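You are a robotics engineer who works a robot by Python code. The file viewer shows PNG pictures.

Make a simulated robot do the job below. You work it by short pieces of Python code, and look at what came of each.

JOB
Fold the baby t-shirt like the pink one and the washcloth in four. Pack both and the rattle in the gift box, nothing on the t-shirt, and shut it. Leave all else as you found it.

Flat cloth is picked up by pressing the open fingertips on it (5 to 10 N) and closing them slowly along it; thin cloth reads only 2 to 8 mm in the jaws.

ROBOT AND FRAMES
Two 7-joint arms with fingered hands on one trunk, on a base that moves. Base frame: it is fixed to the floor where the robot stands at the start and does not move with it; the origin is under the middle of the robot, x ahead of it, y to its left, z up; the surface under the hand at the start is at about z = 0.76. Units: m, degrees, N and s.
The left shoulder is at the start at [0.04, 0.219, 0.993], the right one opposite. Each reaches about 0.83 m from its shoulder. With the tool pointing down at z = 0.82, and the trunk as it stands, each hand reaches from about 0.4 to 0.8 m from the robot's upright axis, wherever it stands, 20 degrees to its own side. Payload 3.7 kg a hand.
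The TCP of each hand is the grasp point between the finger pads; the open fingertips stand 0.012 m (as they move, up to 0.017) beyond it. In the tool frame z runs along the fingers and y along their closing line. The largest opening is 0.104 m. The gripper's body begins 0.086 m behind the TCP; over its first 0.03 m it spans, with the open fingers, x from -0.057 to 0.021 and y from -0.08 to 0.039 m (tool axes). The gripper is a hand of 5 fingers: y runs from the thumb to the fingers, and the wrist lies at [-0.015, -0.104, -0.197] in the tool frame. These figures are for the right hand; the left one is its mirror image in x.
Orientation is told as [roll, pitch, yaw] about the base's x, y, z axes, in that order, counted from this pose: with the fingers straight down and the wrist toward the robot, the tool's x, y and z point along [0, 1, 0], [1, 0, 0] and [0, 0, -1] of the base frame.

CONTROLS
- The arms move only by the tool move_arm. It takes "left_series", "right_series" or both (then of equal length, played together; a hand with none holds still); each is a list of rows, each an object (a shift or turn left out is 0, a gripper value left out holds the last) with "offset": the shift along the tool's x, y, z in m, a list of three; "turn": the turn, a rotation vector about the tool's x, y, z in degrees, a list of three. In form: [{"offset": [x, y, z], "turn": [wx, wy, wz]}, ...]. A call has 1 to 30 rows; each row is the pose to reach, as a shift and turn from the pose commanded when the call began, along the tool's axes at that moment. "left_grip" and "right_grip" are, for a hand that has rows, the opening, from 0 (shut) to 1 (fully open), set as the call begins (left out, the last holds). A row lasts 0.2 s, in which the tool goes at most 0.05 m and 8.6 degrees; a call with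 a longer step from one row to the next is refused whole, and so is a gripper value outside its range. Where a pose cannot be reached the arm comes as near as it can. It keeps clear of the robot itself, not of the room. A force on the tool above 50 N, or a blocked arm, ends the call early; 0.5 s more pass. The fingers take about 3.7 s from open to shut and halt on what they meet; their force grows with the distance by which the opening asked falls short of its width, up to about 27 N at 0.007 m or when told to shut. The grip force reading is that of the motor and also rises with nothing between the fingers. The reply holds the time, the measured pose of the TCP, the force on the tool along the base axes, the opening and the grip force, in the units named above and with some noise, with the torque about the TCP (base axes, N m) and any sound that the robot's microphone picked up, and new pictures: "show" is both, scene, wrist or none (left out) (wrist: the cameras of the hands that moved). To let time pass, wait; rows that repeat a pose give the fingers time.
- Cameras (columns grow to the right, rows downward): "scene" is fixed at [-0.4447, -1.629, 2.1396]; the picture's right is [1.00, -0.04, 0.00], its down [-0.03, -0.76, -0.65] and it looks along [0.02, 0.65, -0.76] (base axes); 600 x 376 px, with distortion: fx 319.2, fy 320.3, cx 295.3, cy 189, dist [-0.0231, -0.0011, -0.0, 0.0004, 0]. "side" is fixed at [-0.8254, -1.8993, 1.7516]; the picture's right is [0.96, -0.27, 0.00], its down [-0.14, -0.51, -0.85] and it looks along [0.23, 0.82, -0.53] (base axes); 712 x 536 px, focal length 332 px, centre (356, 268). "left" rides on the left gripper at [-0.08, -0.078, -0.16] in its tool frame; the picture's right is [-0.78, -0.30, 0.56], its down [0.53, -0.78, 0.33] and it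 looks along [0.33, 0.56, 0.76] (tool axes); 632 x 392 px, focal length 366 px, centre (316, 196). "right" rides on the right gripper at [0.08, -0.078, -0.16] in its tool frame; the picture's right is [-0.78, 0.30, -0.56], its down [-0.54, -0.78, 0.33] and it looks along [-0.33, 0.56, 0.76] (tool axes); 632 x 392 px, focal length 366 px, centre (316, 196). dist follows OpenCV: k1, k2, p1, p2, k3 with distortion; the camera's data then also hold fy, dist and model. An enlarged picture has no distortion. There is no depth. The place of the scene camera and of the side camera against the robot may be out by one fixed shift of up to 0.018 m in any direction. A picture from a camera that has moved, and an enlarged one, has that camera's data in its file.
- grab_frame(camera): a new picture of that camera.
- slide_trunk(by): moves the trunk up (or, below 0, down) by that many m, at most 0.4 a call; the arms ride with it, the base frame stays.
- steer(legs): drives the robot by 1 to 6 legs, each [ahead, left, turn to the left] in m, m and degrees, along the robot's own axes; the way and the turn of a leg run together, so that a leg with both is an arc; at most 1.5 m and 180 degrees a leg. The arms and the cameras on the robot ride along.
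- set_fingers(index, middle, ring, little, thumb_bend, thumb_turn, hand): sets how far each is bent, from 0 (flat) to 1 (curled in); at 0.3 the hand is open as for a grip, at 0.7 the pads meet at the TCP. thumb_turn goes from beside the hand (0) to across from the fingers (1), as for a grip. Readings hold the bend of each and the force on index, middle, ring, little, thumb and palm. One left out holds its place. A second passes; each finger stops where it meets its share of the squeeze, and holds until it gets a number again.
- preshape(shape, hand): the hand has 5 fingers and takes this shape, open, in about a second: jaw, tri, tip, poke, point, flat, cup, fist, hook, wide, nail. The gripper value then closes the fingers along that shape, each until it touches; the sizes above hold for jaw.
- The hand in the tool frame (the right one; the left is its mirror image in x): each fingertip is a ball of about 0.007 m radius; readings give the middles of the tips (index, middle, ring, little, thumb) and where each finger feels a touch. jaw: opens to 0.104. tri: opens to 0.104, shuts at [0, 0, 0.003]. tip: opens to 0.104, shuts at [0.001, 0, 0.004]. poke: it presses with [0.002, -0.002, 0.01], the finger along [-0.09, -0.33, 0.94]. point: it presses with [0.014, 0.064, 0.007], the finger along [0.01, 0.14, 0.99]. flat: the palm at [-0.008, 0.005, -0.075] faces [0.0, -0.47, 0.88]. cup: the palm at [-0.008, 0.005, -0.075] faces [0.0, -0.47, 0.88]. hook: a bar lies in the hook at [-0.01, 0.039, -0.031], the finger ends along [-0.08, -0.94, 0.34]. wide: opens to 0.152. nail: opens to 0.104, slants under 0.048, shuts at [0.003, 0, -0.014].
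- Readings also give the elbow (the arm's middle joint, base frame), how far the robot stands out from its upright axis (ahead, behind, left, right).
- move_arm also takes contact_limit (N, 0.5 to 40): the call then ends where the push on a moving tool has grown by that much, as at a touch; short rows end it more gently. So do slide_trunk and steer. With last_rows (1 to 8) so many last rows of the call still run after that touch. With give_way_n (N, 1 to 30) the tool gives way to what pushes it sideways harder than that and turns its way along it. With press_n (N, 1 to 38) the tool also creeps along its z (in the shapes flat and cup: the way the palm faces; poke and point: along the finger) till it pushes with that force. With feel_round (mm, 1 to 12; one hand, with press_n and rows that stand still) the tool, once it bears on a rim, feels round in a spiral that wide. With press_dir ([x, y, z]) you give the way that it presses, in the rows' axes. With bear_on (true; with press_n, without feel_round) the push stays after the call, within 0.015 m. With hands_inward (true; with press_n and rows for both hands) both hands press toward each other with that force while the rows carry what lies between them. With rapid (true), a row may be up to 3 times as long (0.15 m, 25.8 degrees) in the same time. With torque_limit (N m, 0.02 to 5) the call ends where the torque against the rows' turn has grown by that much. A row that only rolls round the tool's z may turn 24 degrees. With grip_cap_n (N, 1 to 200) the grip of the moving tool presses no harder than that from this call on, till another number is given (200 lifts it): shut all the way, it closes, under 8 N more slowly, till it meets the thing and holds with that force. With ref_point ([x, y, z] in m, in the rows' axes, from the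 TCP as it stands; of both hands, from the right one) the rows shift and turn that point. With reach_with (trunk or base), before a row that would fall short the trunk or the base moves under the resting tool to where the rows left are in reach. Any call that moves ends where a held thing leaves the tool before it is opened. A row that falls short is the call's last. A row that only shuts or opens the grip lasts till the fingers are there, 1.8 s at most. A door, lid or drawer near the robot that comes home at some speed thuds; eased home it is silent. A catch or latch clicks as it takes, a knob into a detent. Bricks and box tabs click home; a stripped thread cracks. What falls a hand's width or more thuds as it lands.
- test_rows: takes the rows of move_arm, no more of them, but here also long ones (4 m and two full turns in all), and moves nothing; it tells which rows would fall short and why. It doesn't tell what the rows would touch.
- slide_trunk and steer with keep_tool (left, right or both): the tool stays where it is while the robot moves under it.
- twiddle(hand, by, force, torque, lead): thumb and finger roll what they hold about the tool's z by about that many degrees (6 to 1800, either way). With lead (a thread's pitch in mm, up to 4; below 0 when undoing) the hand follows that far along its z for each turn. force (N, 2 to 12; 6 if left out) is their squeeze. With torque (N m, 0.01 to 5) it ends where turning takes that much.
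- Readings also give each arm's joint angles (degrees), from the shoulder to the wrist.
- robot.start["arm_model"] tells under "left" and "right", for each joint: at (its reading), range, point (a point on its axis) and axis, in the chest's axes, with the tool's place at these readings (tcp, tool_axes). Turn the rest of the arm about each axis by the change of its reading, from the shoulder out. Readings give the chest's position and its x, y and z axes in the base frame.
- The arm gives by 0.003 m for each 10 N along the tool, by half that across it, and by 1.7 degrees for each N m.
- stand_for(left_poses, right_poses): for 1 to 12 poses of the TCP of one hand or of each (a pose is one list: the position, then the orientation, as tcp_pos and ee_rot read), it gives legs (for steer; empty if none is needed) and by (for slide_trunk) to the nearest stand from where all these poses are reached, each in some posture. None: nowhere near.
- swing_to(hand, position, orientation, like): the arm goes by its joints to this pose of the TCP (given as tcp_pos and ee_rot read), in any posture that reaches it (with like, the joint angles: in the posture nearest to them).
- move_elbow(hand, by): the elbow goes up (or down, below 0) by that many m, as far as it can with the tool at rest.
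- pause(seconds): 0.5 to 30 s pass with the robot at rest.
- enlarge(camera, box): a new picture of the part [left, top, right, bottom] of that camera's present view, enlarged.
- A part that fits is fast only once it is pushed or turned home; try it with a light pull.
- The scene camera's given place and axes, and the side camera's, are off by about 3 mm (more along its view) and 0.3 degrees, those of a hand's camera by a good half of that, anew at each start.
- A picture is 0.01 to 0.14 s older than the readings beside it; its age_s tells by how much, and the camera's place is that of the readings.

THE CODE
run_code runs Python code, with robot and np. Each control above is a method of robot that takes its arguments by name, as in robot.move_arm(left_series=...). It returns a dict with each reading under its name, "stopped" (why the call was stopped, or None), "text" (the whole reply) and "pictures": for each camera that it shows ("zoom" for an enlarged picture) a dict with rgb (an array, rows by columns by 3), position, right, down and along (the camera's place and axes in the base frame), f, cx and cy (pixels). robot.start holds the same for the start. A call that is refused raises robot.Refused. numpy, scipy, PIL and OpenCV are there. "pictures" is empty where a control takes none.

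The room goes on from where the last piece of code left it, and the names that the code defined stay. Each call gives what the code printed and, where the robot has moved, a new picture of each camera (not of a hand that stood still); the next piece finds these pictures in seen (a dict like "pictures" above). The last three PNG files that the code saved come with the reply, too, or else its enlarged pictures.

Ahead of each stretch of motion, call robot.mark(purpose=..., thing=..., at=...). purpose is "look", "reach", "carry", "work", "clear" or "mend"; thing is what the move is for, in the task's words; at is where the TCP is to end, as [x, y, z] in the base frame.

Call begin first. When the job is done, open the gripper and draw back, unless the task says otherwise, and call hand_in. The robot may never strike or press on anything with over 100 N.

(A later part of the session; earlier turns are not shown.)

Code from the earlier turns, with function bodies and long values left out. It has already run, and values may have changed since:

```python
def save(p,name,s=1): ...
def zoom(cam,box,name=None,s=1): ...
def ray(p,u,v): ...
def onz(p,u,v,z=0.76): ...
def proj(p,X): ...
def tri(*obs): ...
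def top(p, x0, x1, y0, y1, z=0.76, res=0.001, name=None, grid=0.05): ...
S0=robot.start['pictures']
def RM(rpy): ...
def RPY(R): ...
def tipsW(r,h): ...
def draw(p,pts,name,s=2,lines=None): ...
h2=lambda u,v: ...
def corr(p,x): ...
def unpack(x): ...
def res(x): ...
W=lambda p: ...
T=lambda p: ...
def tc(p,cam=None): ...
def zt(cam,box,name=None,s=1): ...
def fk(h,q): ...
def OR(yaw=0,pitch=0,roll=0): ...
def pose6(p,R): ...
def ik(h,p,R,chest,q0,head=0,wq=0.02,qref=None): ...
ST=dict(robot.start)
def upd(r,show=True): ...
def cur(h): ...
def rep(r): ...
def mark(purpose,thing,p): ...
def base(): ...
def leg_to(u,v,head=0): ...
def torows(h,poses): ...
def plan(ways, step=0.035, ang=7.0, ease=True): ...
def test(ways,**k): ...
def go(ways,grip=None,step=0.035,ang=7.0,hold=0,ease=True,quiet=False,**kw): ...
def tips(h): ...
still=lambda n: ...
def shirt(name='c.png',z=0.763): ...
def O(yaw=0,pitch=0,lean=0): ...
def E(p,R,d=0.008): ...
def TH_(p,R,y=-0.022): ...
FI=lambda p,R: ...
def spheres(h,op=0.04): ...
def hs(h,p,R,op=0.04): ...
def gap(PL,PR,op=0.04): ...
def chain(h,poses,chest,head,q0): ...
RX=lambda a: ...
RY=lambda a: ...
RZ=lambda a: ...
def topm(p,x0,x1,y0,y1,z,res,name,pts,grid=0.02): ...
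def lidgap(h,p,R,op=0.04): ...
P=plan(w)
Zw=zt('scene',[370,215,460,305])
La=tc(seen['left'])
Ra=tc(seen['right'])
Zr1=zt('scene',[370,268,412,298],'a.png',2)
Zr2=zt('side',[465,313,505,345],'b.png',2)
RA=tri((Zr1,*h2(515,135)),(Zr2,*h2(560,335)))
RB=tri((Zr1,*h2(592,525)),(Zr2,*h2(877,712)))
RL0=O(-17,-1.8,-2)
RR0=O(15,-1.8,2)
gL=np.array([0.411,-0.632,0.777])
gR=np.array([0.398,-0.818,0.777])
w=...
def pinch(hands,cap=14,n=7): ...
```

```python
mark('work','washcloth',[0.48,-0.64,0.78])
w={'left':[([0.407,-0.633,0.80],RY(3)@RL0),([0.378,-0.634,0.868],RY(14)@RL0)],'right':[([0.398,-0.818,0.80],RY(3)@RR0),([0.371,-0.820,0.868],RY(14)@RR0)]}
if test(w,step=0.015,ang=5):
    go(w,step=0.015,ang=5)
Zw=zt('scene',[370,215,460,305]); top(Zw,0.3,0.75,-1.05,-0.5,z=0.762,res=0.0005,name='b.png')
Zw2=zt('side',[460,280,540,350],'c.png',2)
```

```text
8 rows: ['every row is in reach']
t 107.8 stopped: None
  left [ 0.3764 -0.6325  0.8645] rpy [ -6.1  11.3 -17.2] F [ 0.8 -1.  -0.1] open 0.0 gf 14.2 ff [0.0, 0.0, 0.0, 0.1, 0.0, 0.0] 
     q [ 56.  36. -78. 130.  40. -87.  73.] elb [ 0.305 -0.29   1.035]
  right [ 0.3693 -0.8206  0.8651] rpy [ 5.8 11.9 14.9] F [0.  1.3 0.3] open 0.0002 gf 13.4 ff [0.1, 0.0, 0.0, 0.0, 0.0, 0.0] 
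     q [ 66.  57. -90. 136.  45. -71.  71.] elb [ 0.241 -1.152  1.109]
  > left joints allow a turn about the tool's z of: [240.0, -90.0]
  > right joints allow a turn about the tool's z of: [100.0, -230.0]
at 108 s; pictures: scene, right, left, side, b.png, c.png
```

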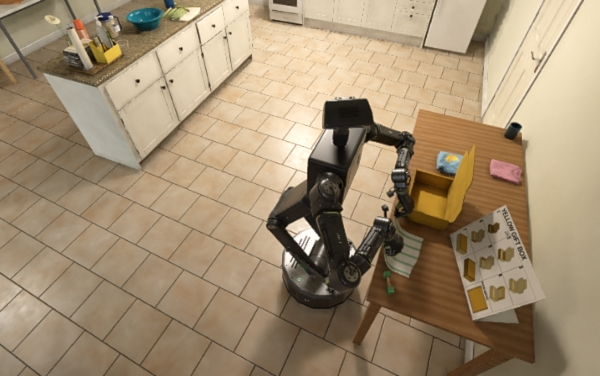

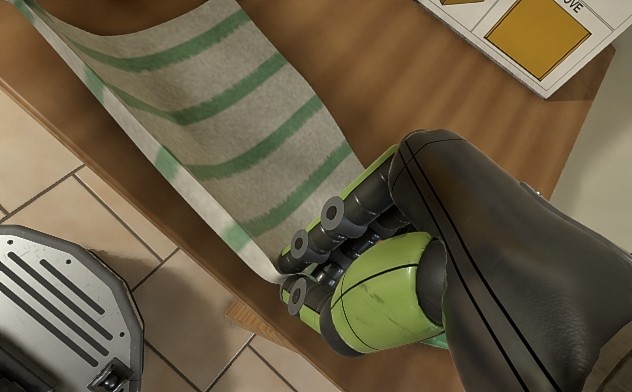

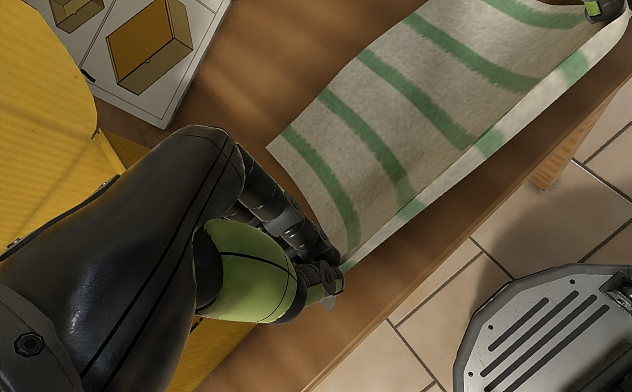

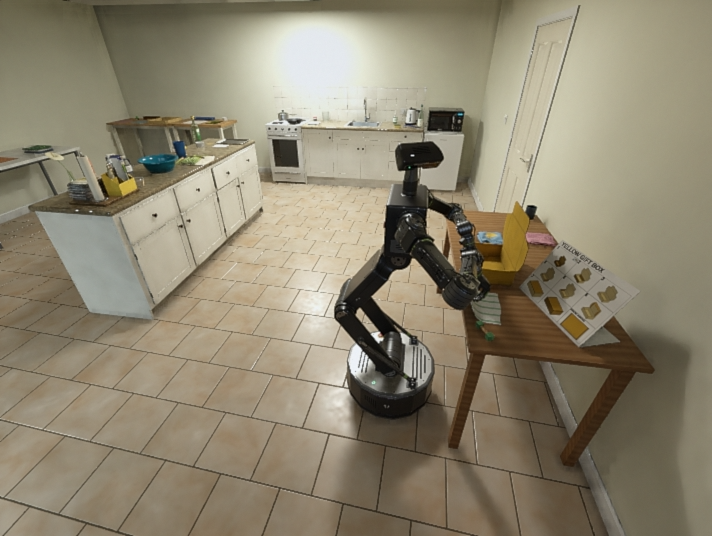

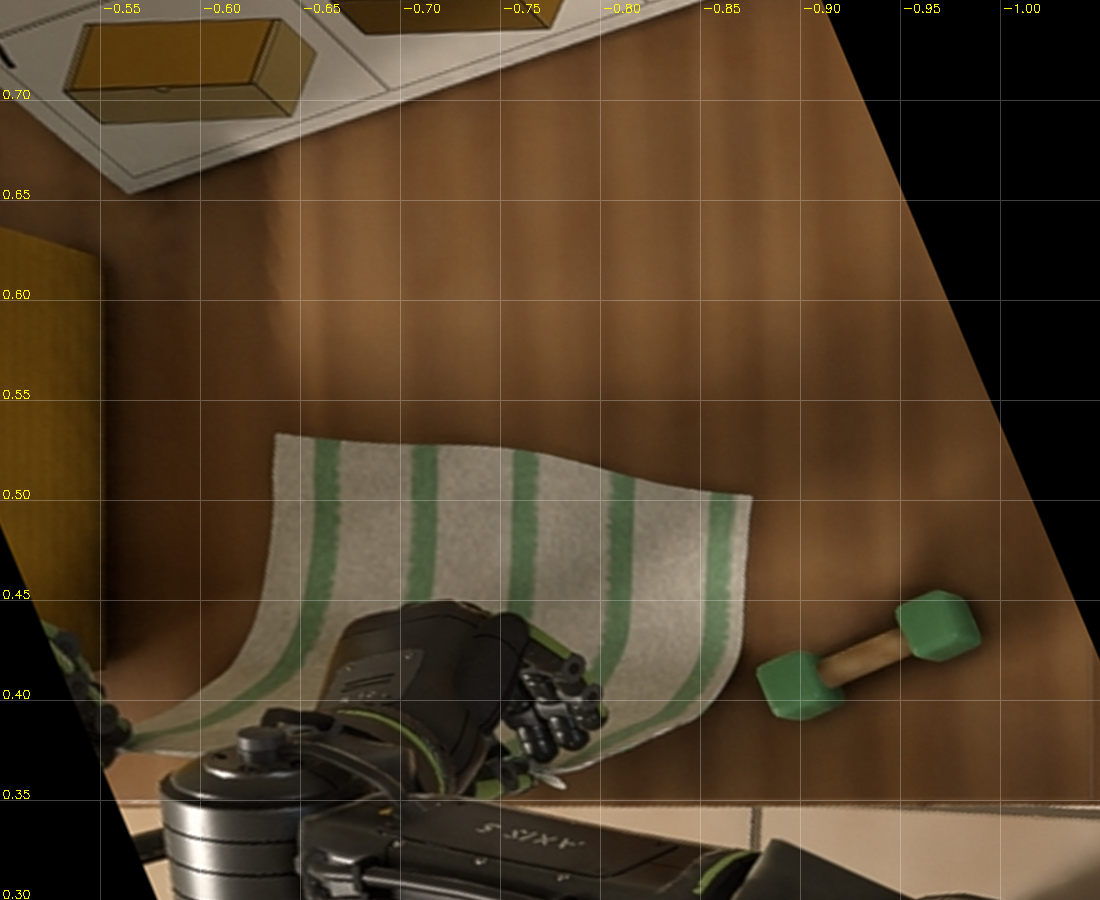

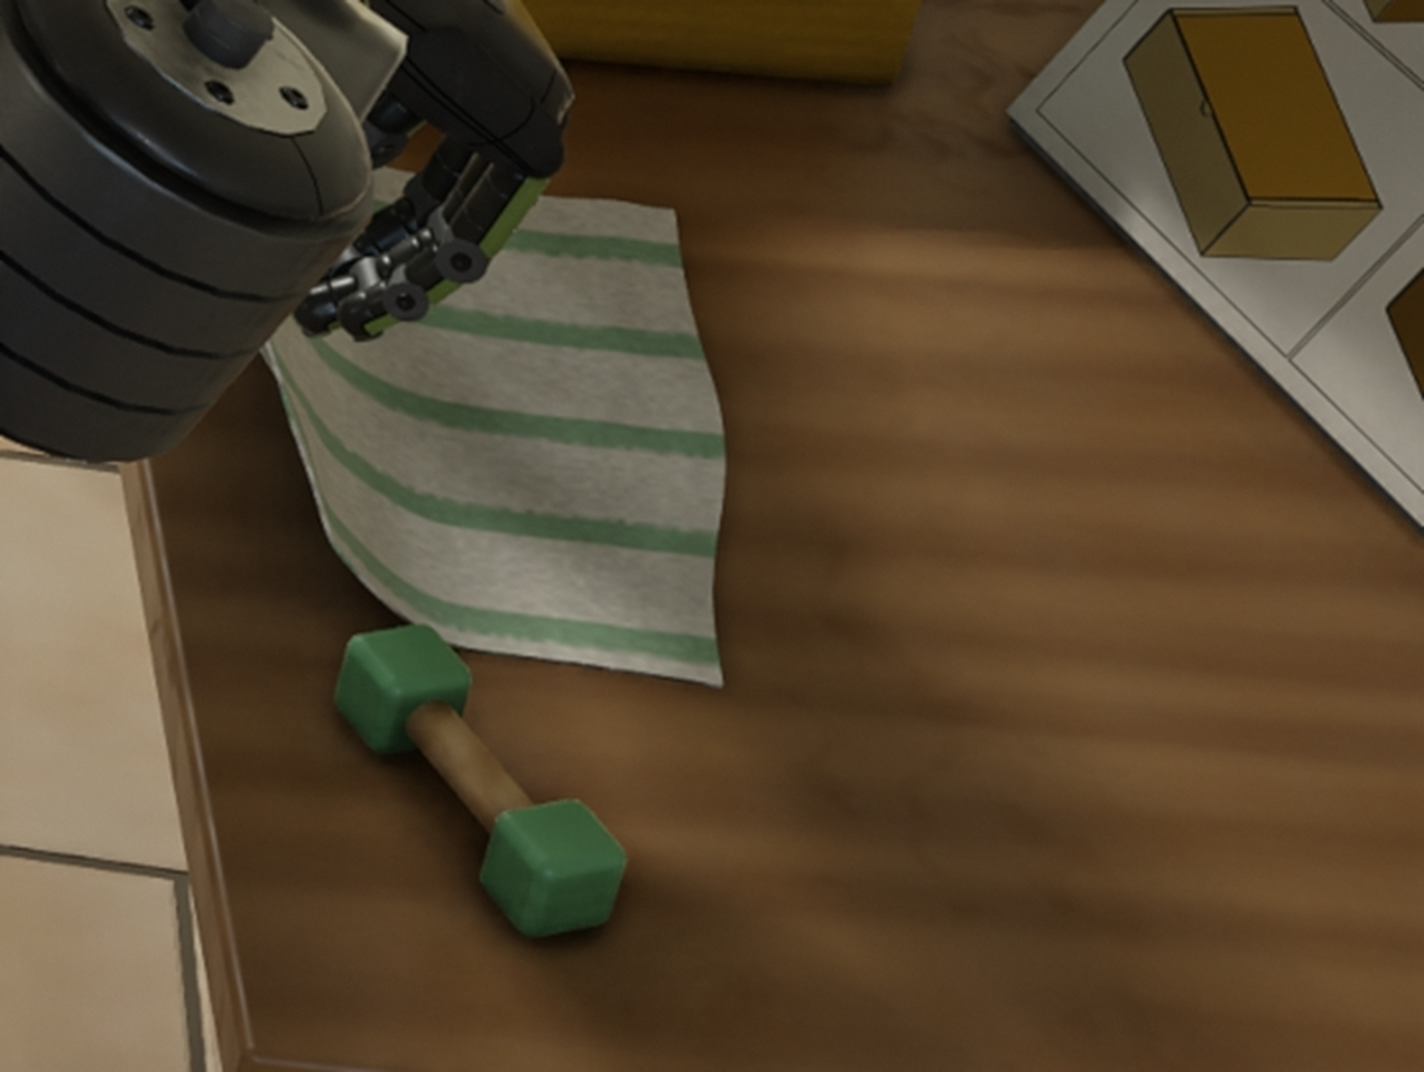

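```python
RLe=RZ(-7.5)@RY(38)@RZ(3)@RL0;RRe=RZ(-7.5)@RY(38)@RZ(3)@RR0
w={'left':[([0.435,-0.646,0.855],RZ(-5)@RY(26)@RZ(3)@RL0),E([0.496,-0.660,0.784],RLe)],'right':[([0.418,-0.832,0.855],RZ(-5)@RY(26)@RZ(3)@RR0),E([0.475,-0.844,0.783],RRe)]}
print(gap(w['left'][-1],w['right'][-1],0),lidgap('left',*w['left'][-1],0),lidgap('right',*w['right'][-1],0))
if test(w,step=0.016,ang=5):
    go(w,step=0.016,ang=5)
Zw=zt('scene',[370,215,460,305]); top(Zw,0.3,0.75,-1.05,-0.5,z=0.764,res=0.0005,name='b.png')
Zw2=zt('side',[460,280,540,350],'c.png',2)
top(tc(robot.grab_frame(camera='left')['pictures']['left']),0.33,0.6,-0.95,-0.55,z=0.764,res=0.0004,name='a.png',grid=0.02);
```

```text
(np.float64(0.035), 21, 21) (0.014, 0.773) (0.045, 0.772)
11 rows: ['every row is in reach']
t 110.5 stopped: None
  left [ 0.5008 -0.6618  0.789 ] rpy [-12.3  35.3 -24.3] F [ 0.  -0.1  0.5] open 0.0 gf 2.3 ff [0.0, 0.0, 0.0, 0.1, 0.0, 0.1] 
     q [ 60.  14. -74.  69.  68. -80.  34.] elb [ 0.351 -0.399  1.034]
  right [ 0.4791 -0.8475  0.7875] rpy [15.  34.1 14.5] F [-0.3  0.1  0.2] open 0.0002 gf 14.1 ff [0.0, 0.0, 0.1, 0.0, 0.1, 0.1] 
     q [ 66.  41. -88.  86.  82. -66.  37.] elb [ 0.3   -1.091  1.083]
  > left joints allow a turn about the tool's z of: [60.0, -80.0]
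  > right joints allow a turn about the tool's z of: [120.0, -80.0]
at 113 s; pictures: scene, right, left, side, b.png, c.png, a.png
```

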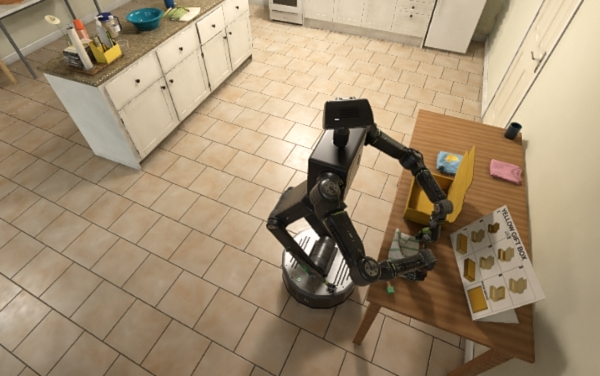

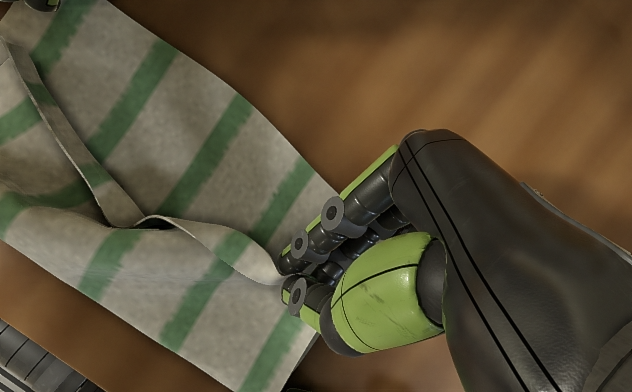

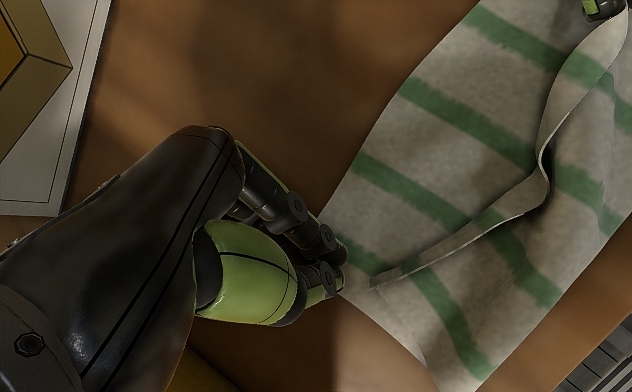

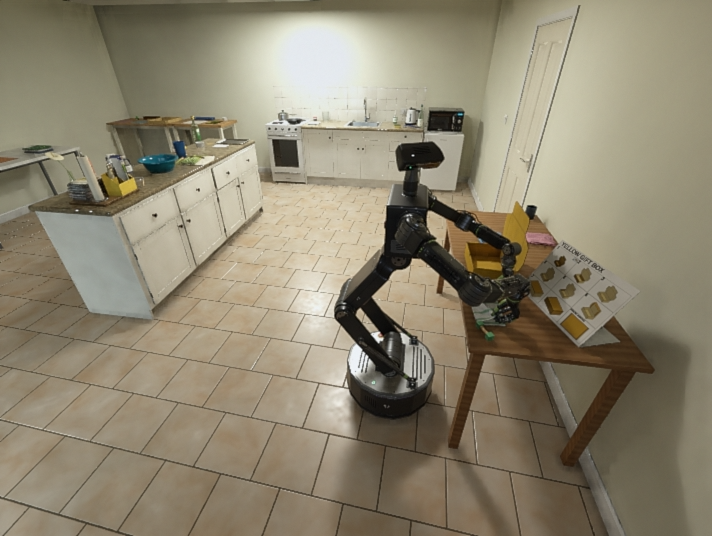

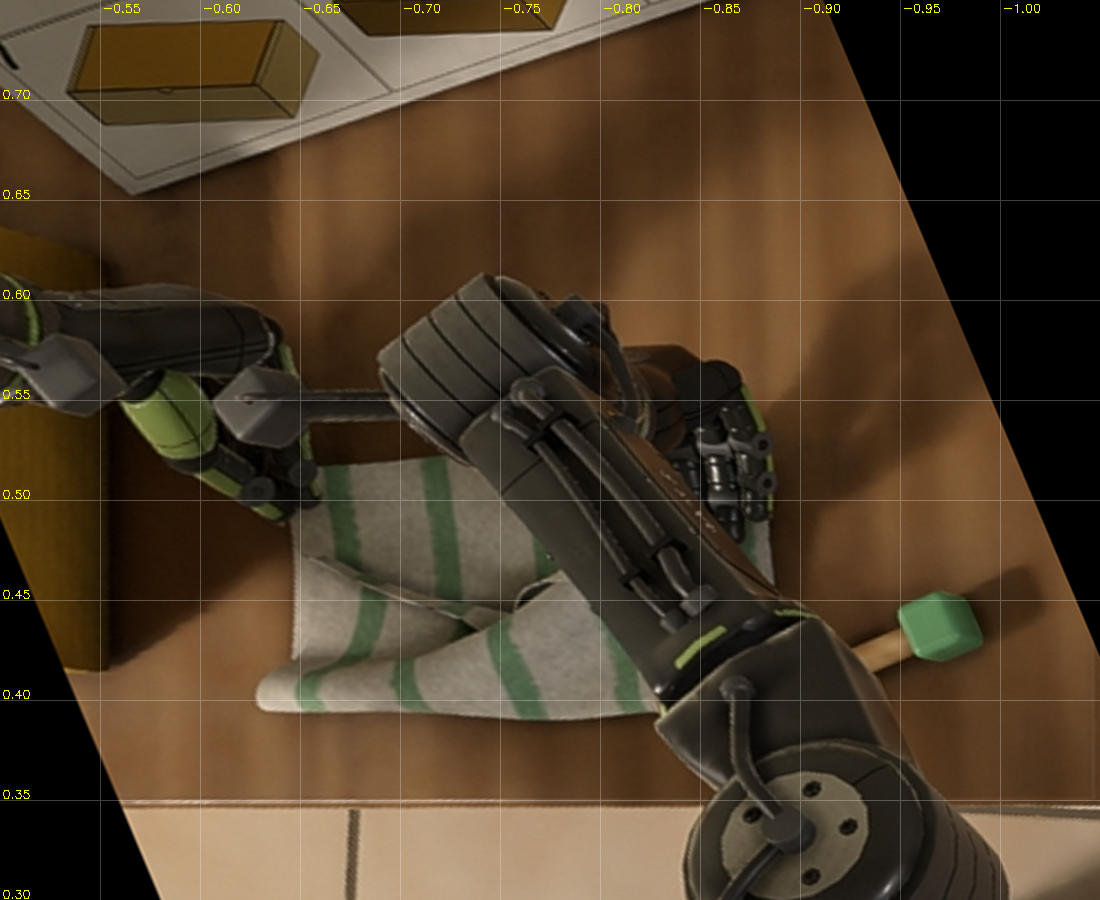

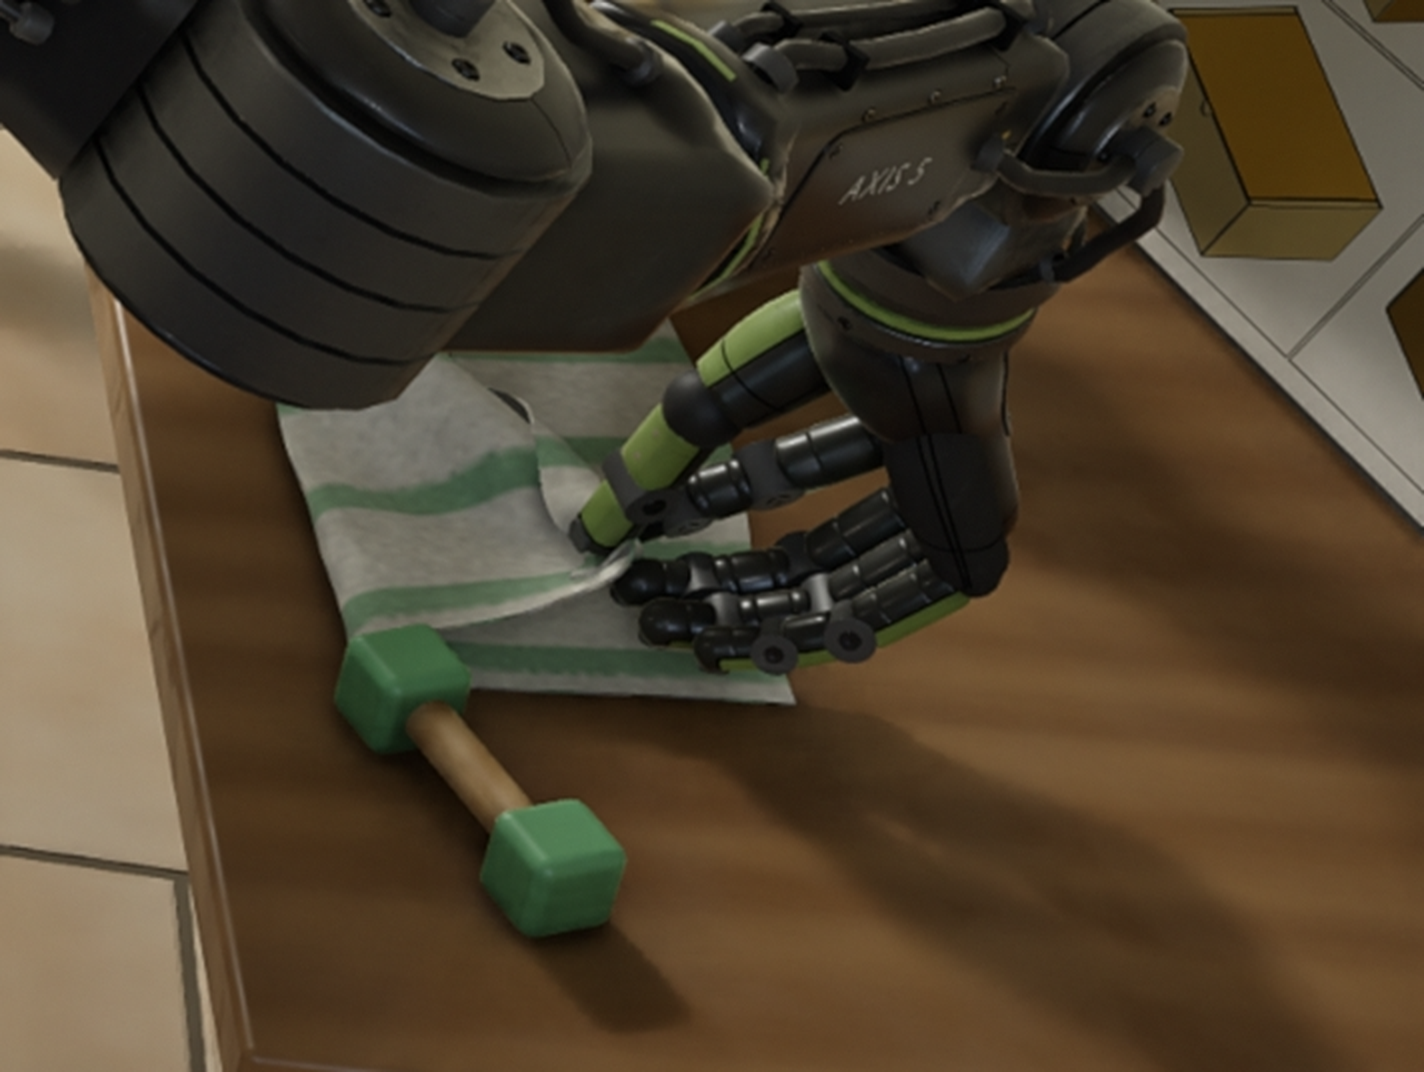

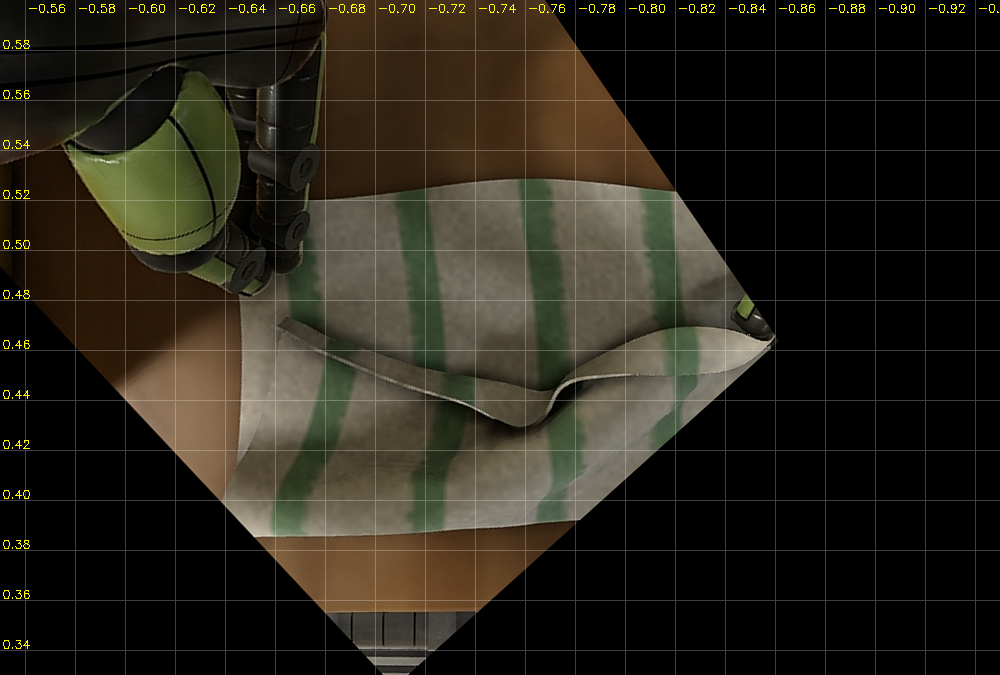

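```python
La=zt('left',[320,140,632,392],'a.png',2);Ra=zt('right',[0,0,300,250],'b.png',2)
c=proj(tc(S0['scene'],'scene'),[0.45,-0.70,0.77]);Zw=zt('scene',[c[0]-25,c[1]-16,c[0]+25,c[1]+16],'c.png',2)
print(ST['left_fingertips'])
```

```text
[[-0.0061, 0.0006, 0.0043], [0.0111, 0.002, 0.0042], [0.0277, 0.0025, 0.001], [0.0416, 0.0062, -0.0125], [0.0008, -0.008, 0.0036]]
at 116 s; pictures: a.png, b.png, c.png
```

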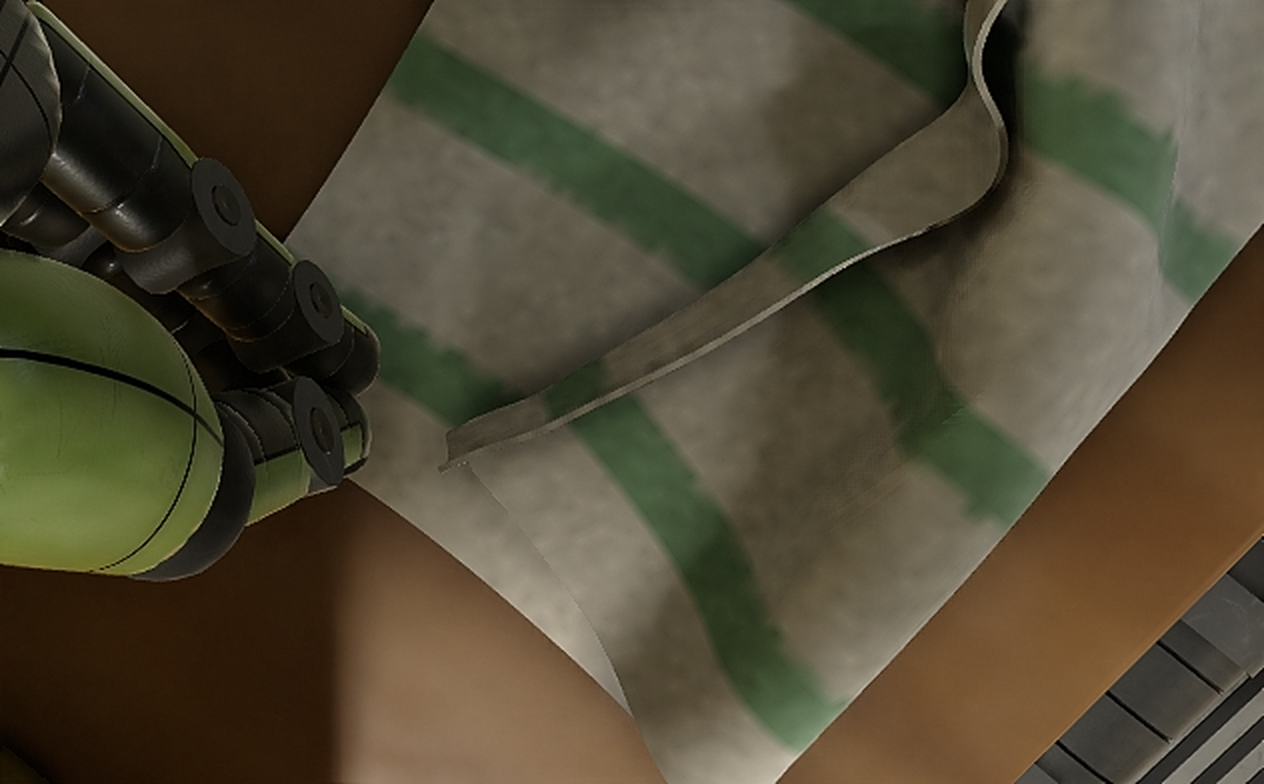

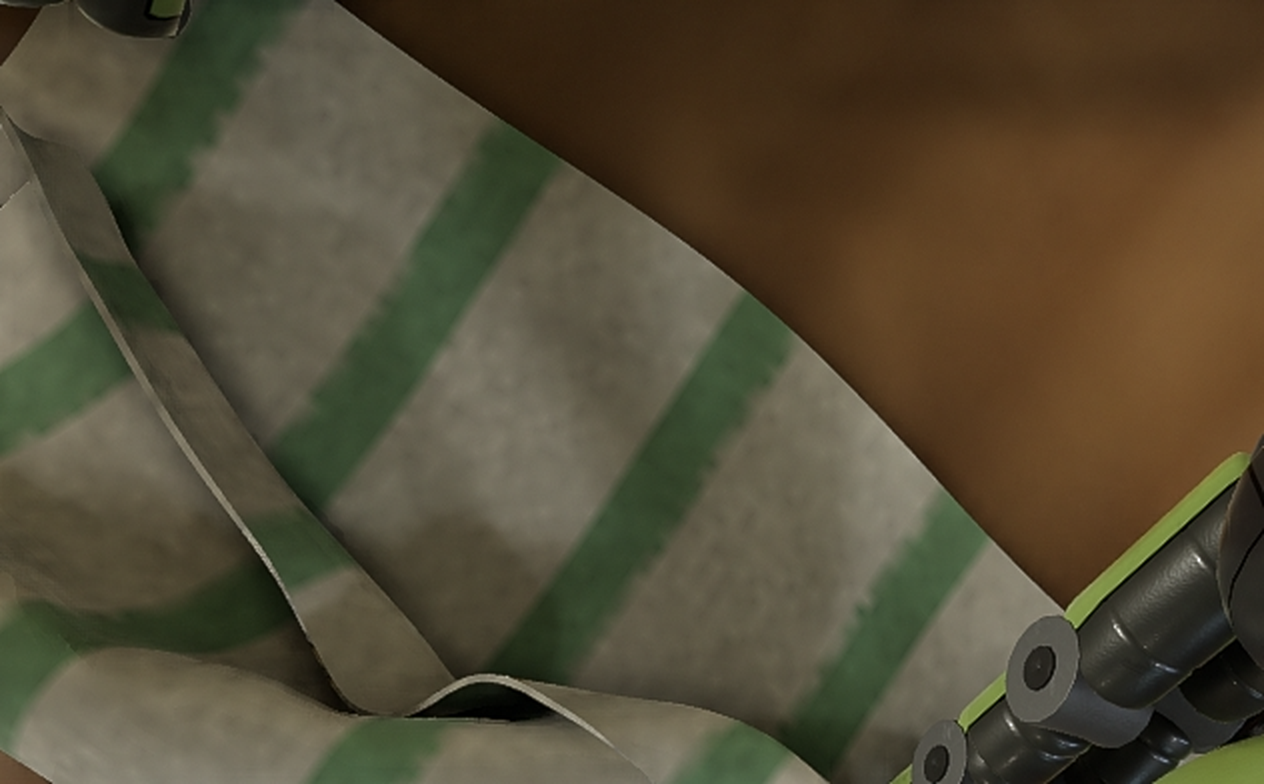

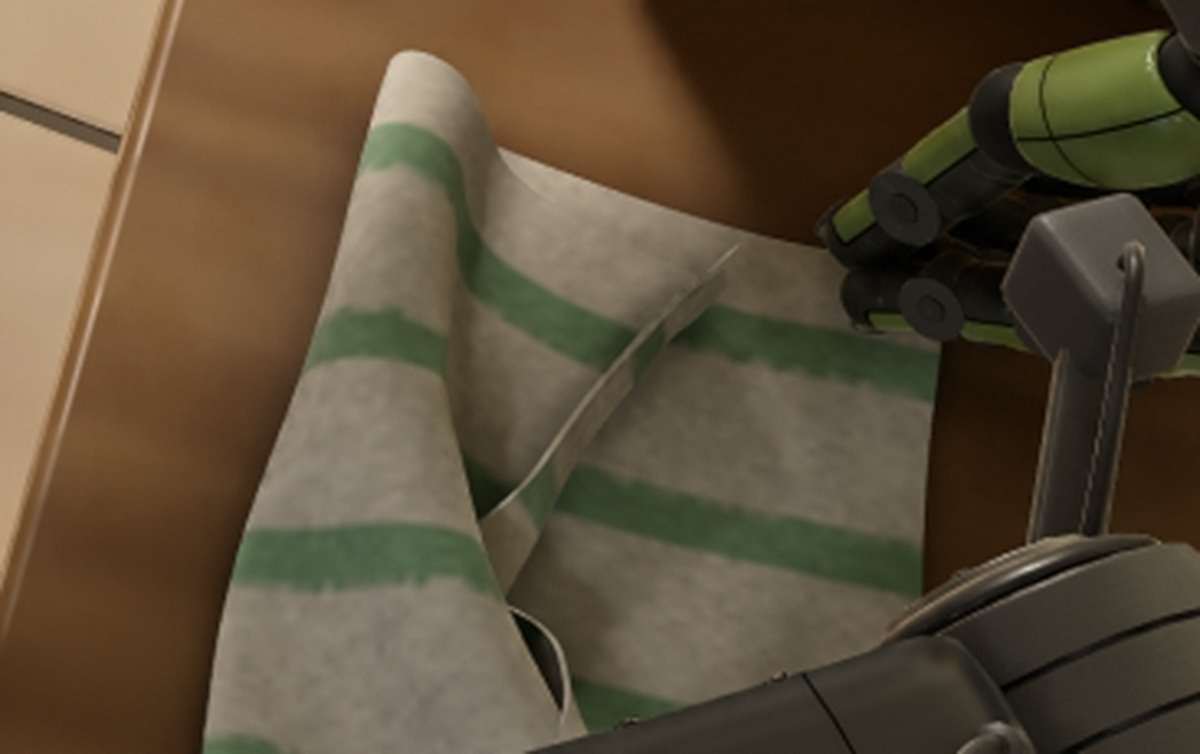

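```python
print('corner',tri((La,*h2(441,469)),(Zw,*h2(740,243))))
print('s1a',tri((La,*h2(549,425)),(Ra,*h2(75,258)),(Zw,*h2(660,318))))
print('s1b',tri((La,*h2(606,399)),(Ra,*h2(108,318)),(Zw,*h2(632,350))))
print('s2a',tri((La,*h2(812,283)),(Ra,*h2(240,522)),(Zw,*h2(549,453))))
print('foot s1a',tri((La,*h2(543,392)),(Ra,*h2(138,265))))
print('far s1',tri((La,*h2(415,32)),(Ra,*h2(503,118))))
print('edge',onz(La,*h2(350,480),.762),onz(La,*h2(630,712),.762),onz(La,*h2(287,245),.762))
Zw2=zt('side',[460,280,540,350]);print('FR',onz(Zw2,*h2(794,703),.762))
```

```text
corner (array([ 0.4723, -0.6621,  0.7791]), [0.0007, 0.0007])
s1a (array([ 0.4607, -0.6789,  0.7717]), [0.0011, 0.0027, 0.0019])
s1b (array([ 0.4565, -0.689 ,  0.7721]), [0.0009, 0.0029, 0.0022])
s2a (array([ 0.445 , -0.7262,  0.7779]), [0.0015, 0.0022, 0.0011])
foot s1a (array([ 0.4654, -0.6831,  0.7705]), [0.0007, 0.0007])
far s1 (array([ 0.5219, -0.7194,  0.7906]), [0.0018, 0.0018])
edge [ 0.481  -0.6446  0.762 ] [ 0.4123 -0.6439  0.762 ] [ 0.5189 -0.6732  0.762 ]
FR [ 0.5201 -0.8776  0.762 ]
at 118 s; pictures: 169_zoom.png
```

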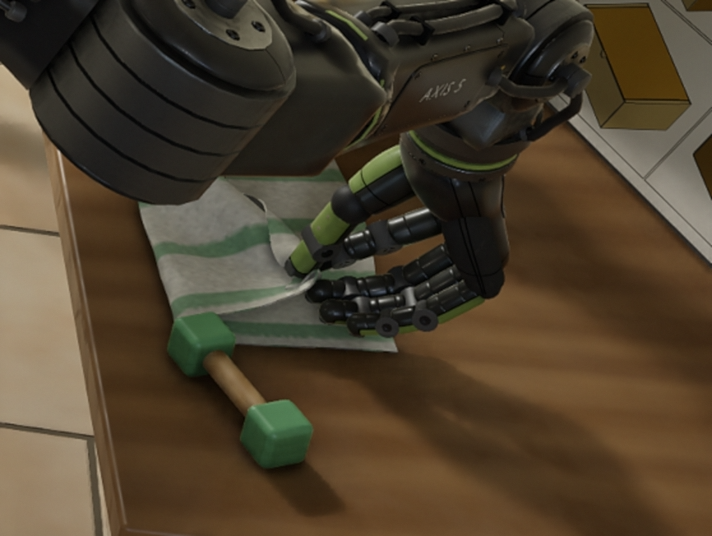

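```python
Rg=O(-28,0,-1);g=np.array([0.465,-0.678,0.7765])
w={'left':[([0.482,-0.668,0.803],O(-25,17,-5)),(g+[0,0,0.022],Rg),(g,Rg)]}
P=plan(w,step=[0.02,0.02,0.006]);print([float(gap(a,cur('right'),0.02)[0]) for a in P['left']])
if test(w,step=[0.02,0.02,0.006]):
    mark('mend','washcloth',g)
    go(w,step=[0.02,0.02,0.006],grip=0.22,hold=1);print(tips('left'))
    a=zoom('left',[220,150,480,392],'a.png',2)
    upd(robot.move_arm(left_series=still(3),left_grip=0,grip_cap_n=16));print(tips('left'))
    b=zoom('left',[220,150,480,392],'b.png',2)
    Zw=zt('scene',[c[0]-25,c[1]-16,c[0]+25,c[1]+16],'c.png',2)
```

```text
[0.035, 0.042, 0.056, 0.075, 0.097, 0.113, 0.114, 0.113, 0.112, 0.111, 0.11]
11 rows: ['every row is in reach']
t 122.6 stopped: None
  left [ 0.4645 -0.6769  0.7766] rpy [ -1.2   0.  -28.4] F [-1.1  0.2 -0.6] open 0.0208 gf 0.0 ff [0.0, 0.0, 0.1, 0.0, 0.0, 0.0] 
     q [ 51.  28. -84. 106.  23. -64.  58.] elb [ 0.305 -0.325  1.002]
  right [ 0.4794 -0.8473  0.7877] rpy [15.  34.  14.5] F [ 0.1 -0.4 -1. ] open 0.0002 gf 14.5 ff [0.1, 0.0, 0.0, 0.0, 0.0, 0.0] 
     q [ 66.  41. -88.  86.  82. -66.  37.] elb [ 0.3   -1.091  1.083]
  > left joints allow a turn about the tool's z of: [200.0, -130.0]
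[[ 0.4787 -0.6905  0.7724]
 [ 0.4861 -0.6759  0.7722]
 [ 0.4951 -0.6613  0.7759]
 [ 0.5036 -0.6491  0.7874]
 [ 0.4474 -0.6681  0.7735]]
t 124.6 stopped: None
  left [ 0.4646 -0.6769  0.7769] rpy [ -1.2   0.  -28.4] F [-0.2  0.4 -0.5] open 0.0001 gf 16.3 ff [0.1, 0.0, 0.1, 0.0, 0.0, 0.0] 
     q [ 51.  28. -84. 106.  23. -64.  58.] elb [ 0.305 -0.325  1.002]
  right [ 0.4794 -0.8474  0.7878] rpy [15.  34.  14.5] F [-0.1 -1.6  0. ] open 0.0002 gf 13.7 ff [0.0, 0.0, 0.1, 0.1, 0.0, 0.0] 
     q [ 66.  41. -88.  86.  82. -66.  37.] elb [ 0.3   -1.091  1.083]
  > left_mean force: [-0.12, -0.17, -0.04]
  > right_mean force: [0.28, 0.0, -0.06]
  > left joints allow a turn about the tool's z of: [200.0, -130.0]
[[ 0.4648 -0.6834  0.7727]
 [ 0.472  -0.6693  0.7731]
 [ 0.4778 -0.6522  0.7763]
 [ 0.4858 -0.6403  0.7878]
 [ 0.4592 -0.673   0.7739]]
at 125 s; pictures: scene, left, side, a.png, b.png, c.png
```

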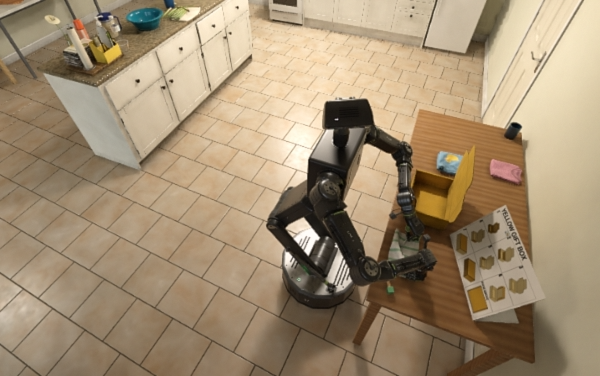

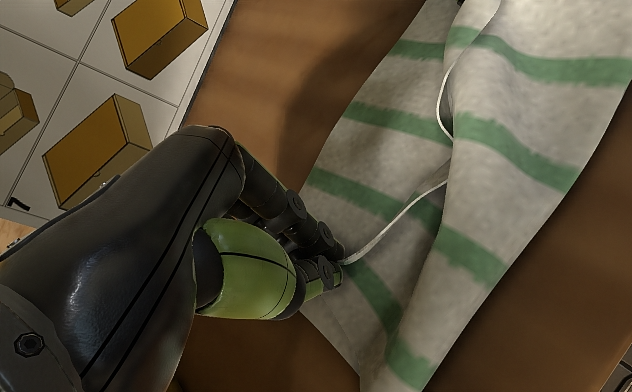

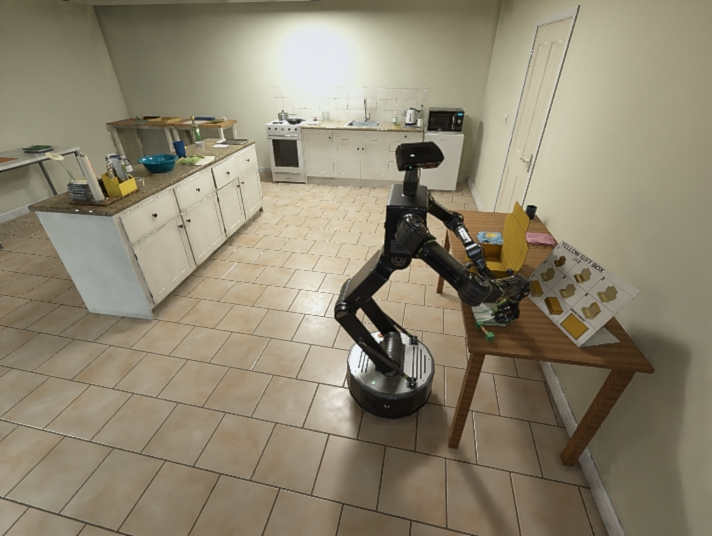

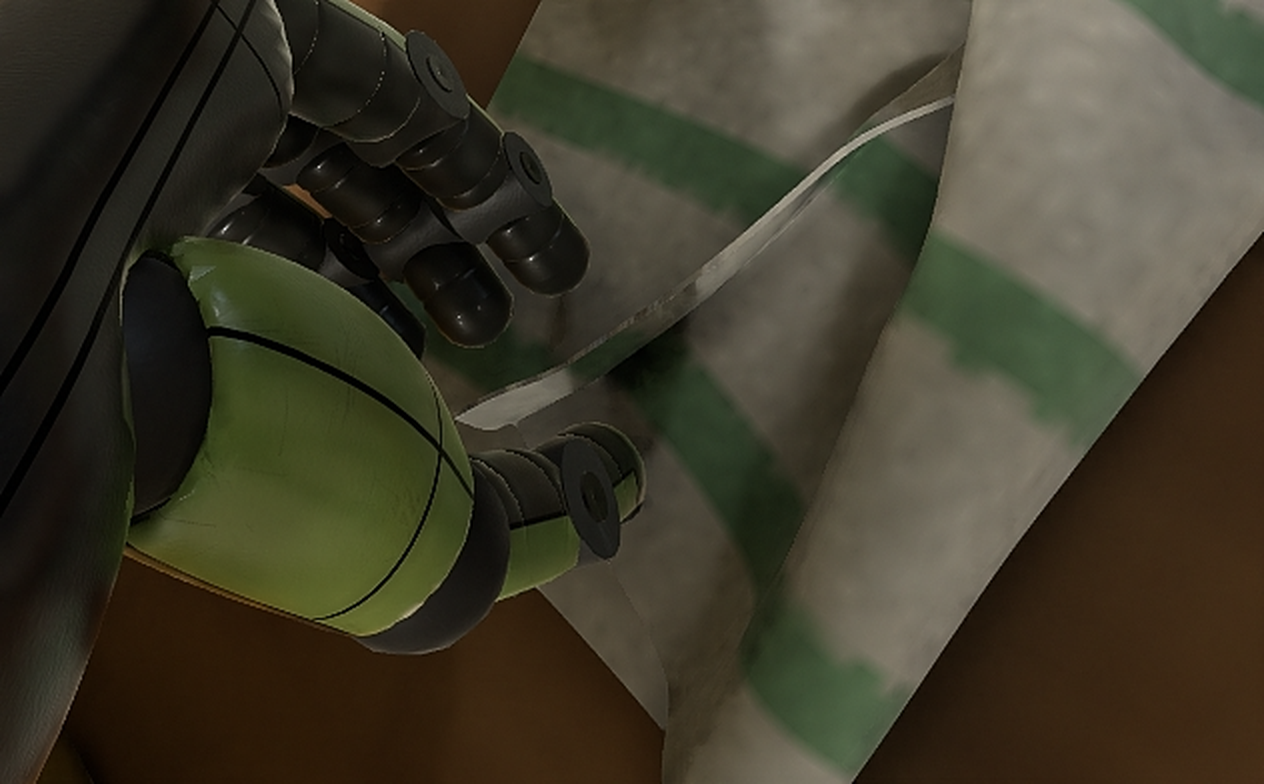

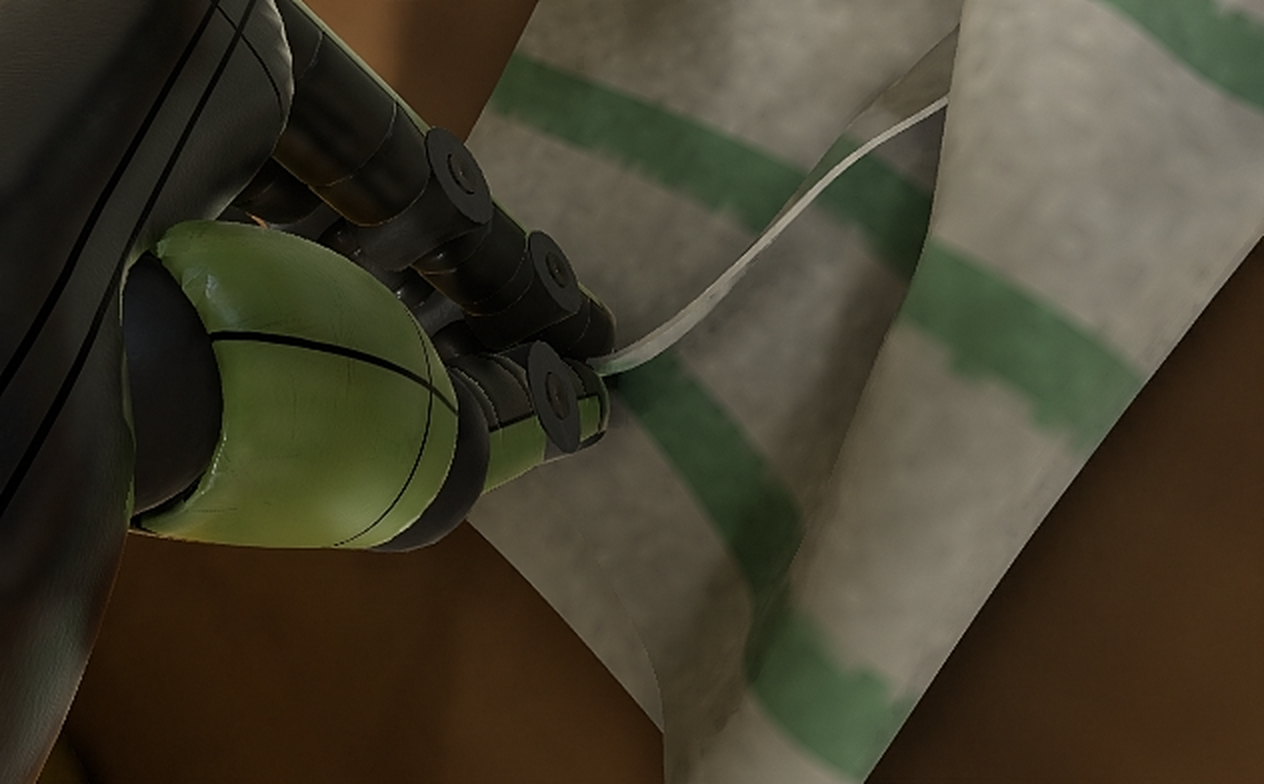

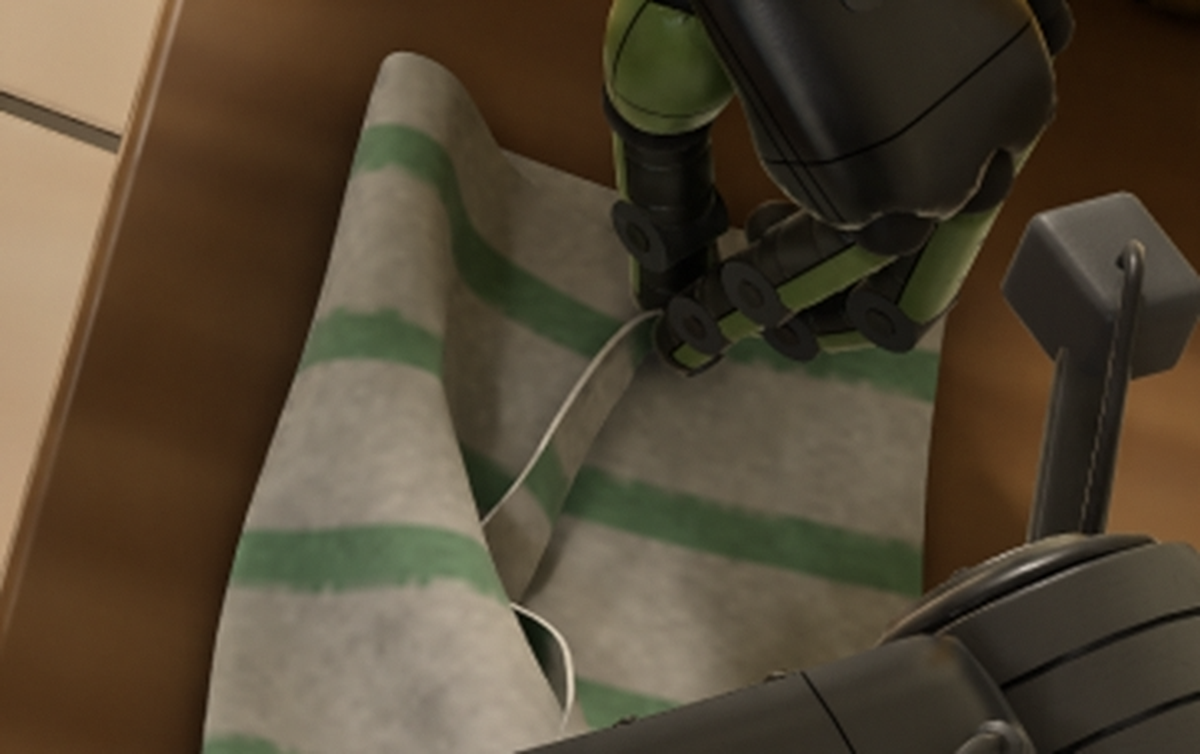

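```python
pr,Rr_=cur('right')
RLe=RY(28)@O(-17,0,-3)
w={'left':[([0.472,-0.673,0.795],RY(8)@O(-24,0,-2)),([0.495,-0.666,0.80],RY(19)@O(-20,0,-3)),([0.511,-0.662,0.784],RLe)],'right':[(pr+[0.002,0,0.004],Rr_),(pr+[0.006,-0.001,0.006],RZ(2)@Rr_),(pr+[0.011,-0.001,0.0],RZ(4)@Rr_)]}
P=plan(w,step=0.01,ang=4);print([float(gap(a,b,0)[0]) for a,b in zip(P['left'],P['right'])],lidgap('left',*w['left'][-1],0))
if test(w,step=0.01,ang=4):
    go(w,step=0.01,ang=4)
Zw=zt('scene',[370,215,460,305]); top(Zw,0.3,0.75,-1.05,-0.5,z=0.764,res=0.0005,name='b.png')
top(tc(robot.grab_frame(camera='left')['pictures']['left']),0.33,0.6,-0.95,-0.55,z=0.764,res=0.0004,name='a.png',grid=0.02);
```

```text
[0.116, 0.111, 0.098, 0.084, 0.071, 0.06, 0.051, 0.045, 0.044] (0.024, 0.767)
9 rows: ['every row is in reach']
t 127.0 stopped: None
  left [ 0.5121 -0.662   0.7847] rpy [-11.5  26.3 -19.1] F [-0.2  0.6  0.1] open 0.0001 gf 15.9 ff [0.0, 0.0, 0.1, 0.1, 0.0, 0.0] 
     q [ 58.  19. -75.  78.  61. -73.  43.] elb [ 0.341 -0.375  1.028]
  right [ 0.4908 -0.8475  0.7893] rpy [15.4 34.3 18.5] F [-1.3 -0.1  0. ] open 0.0002 gf 14.2 ff [0.0, 0.0, 0.0, 0.0, 0.0, 0.1] 
     q [ 67.  39. -87.  81.  84. -67.  30.] elb [ 0.306 -1.081  1.084]
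  > left joints allow a turn about the tool's z of: [80.0, -90.0]
  > right joints allow a turn about the tool's z of: [110.0, -70.0]
at 128 s; pictures: scene, right, left, side, b.png, a.png
```

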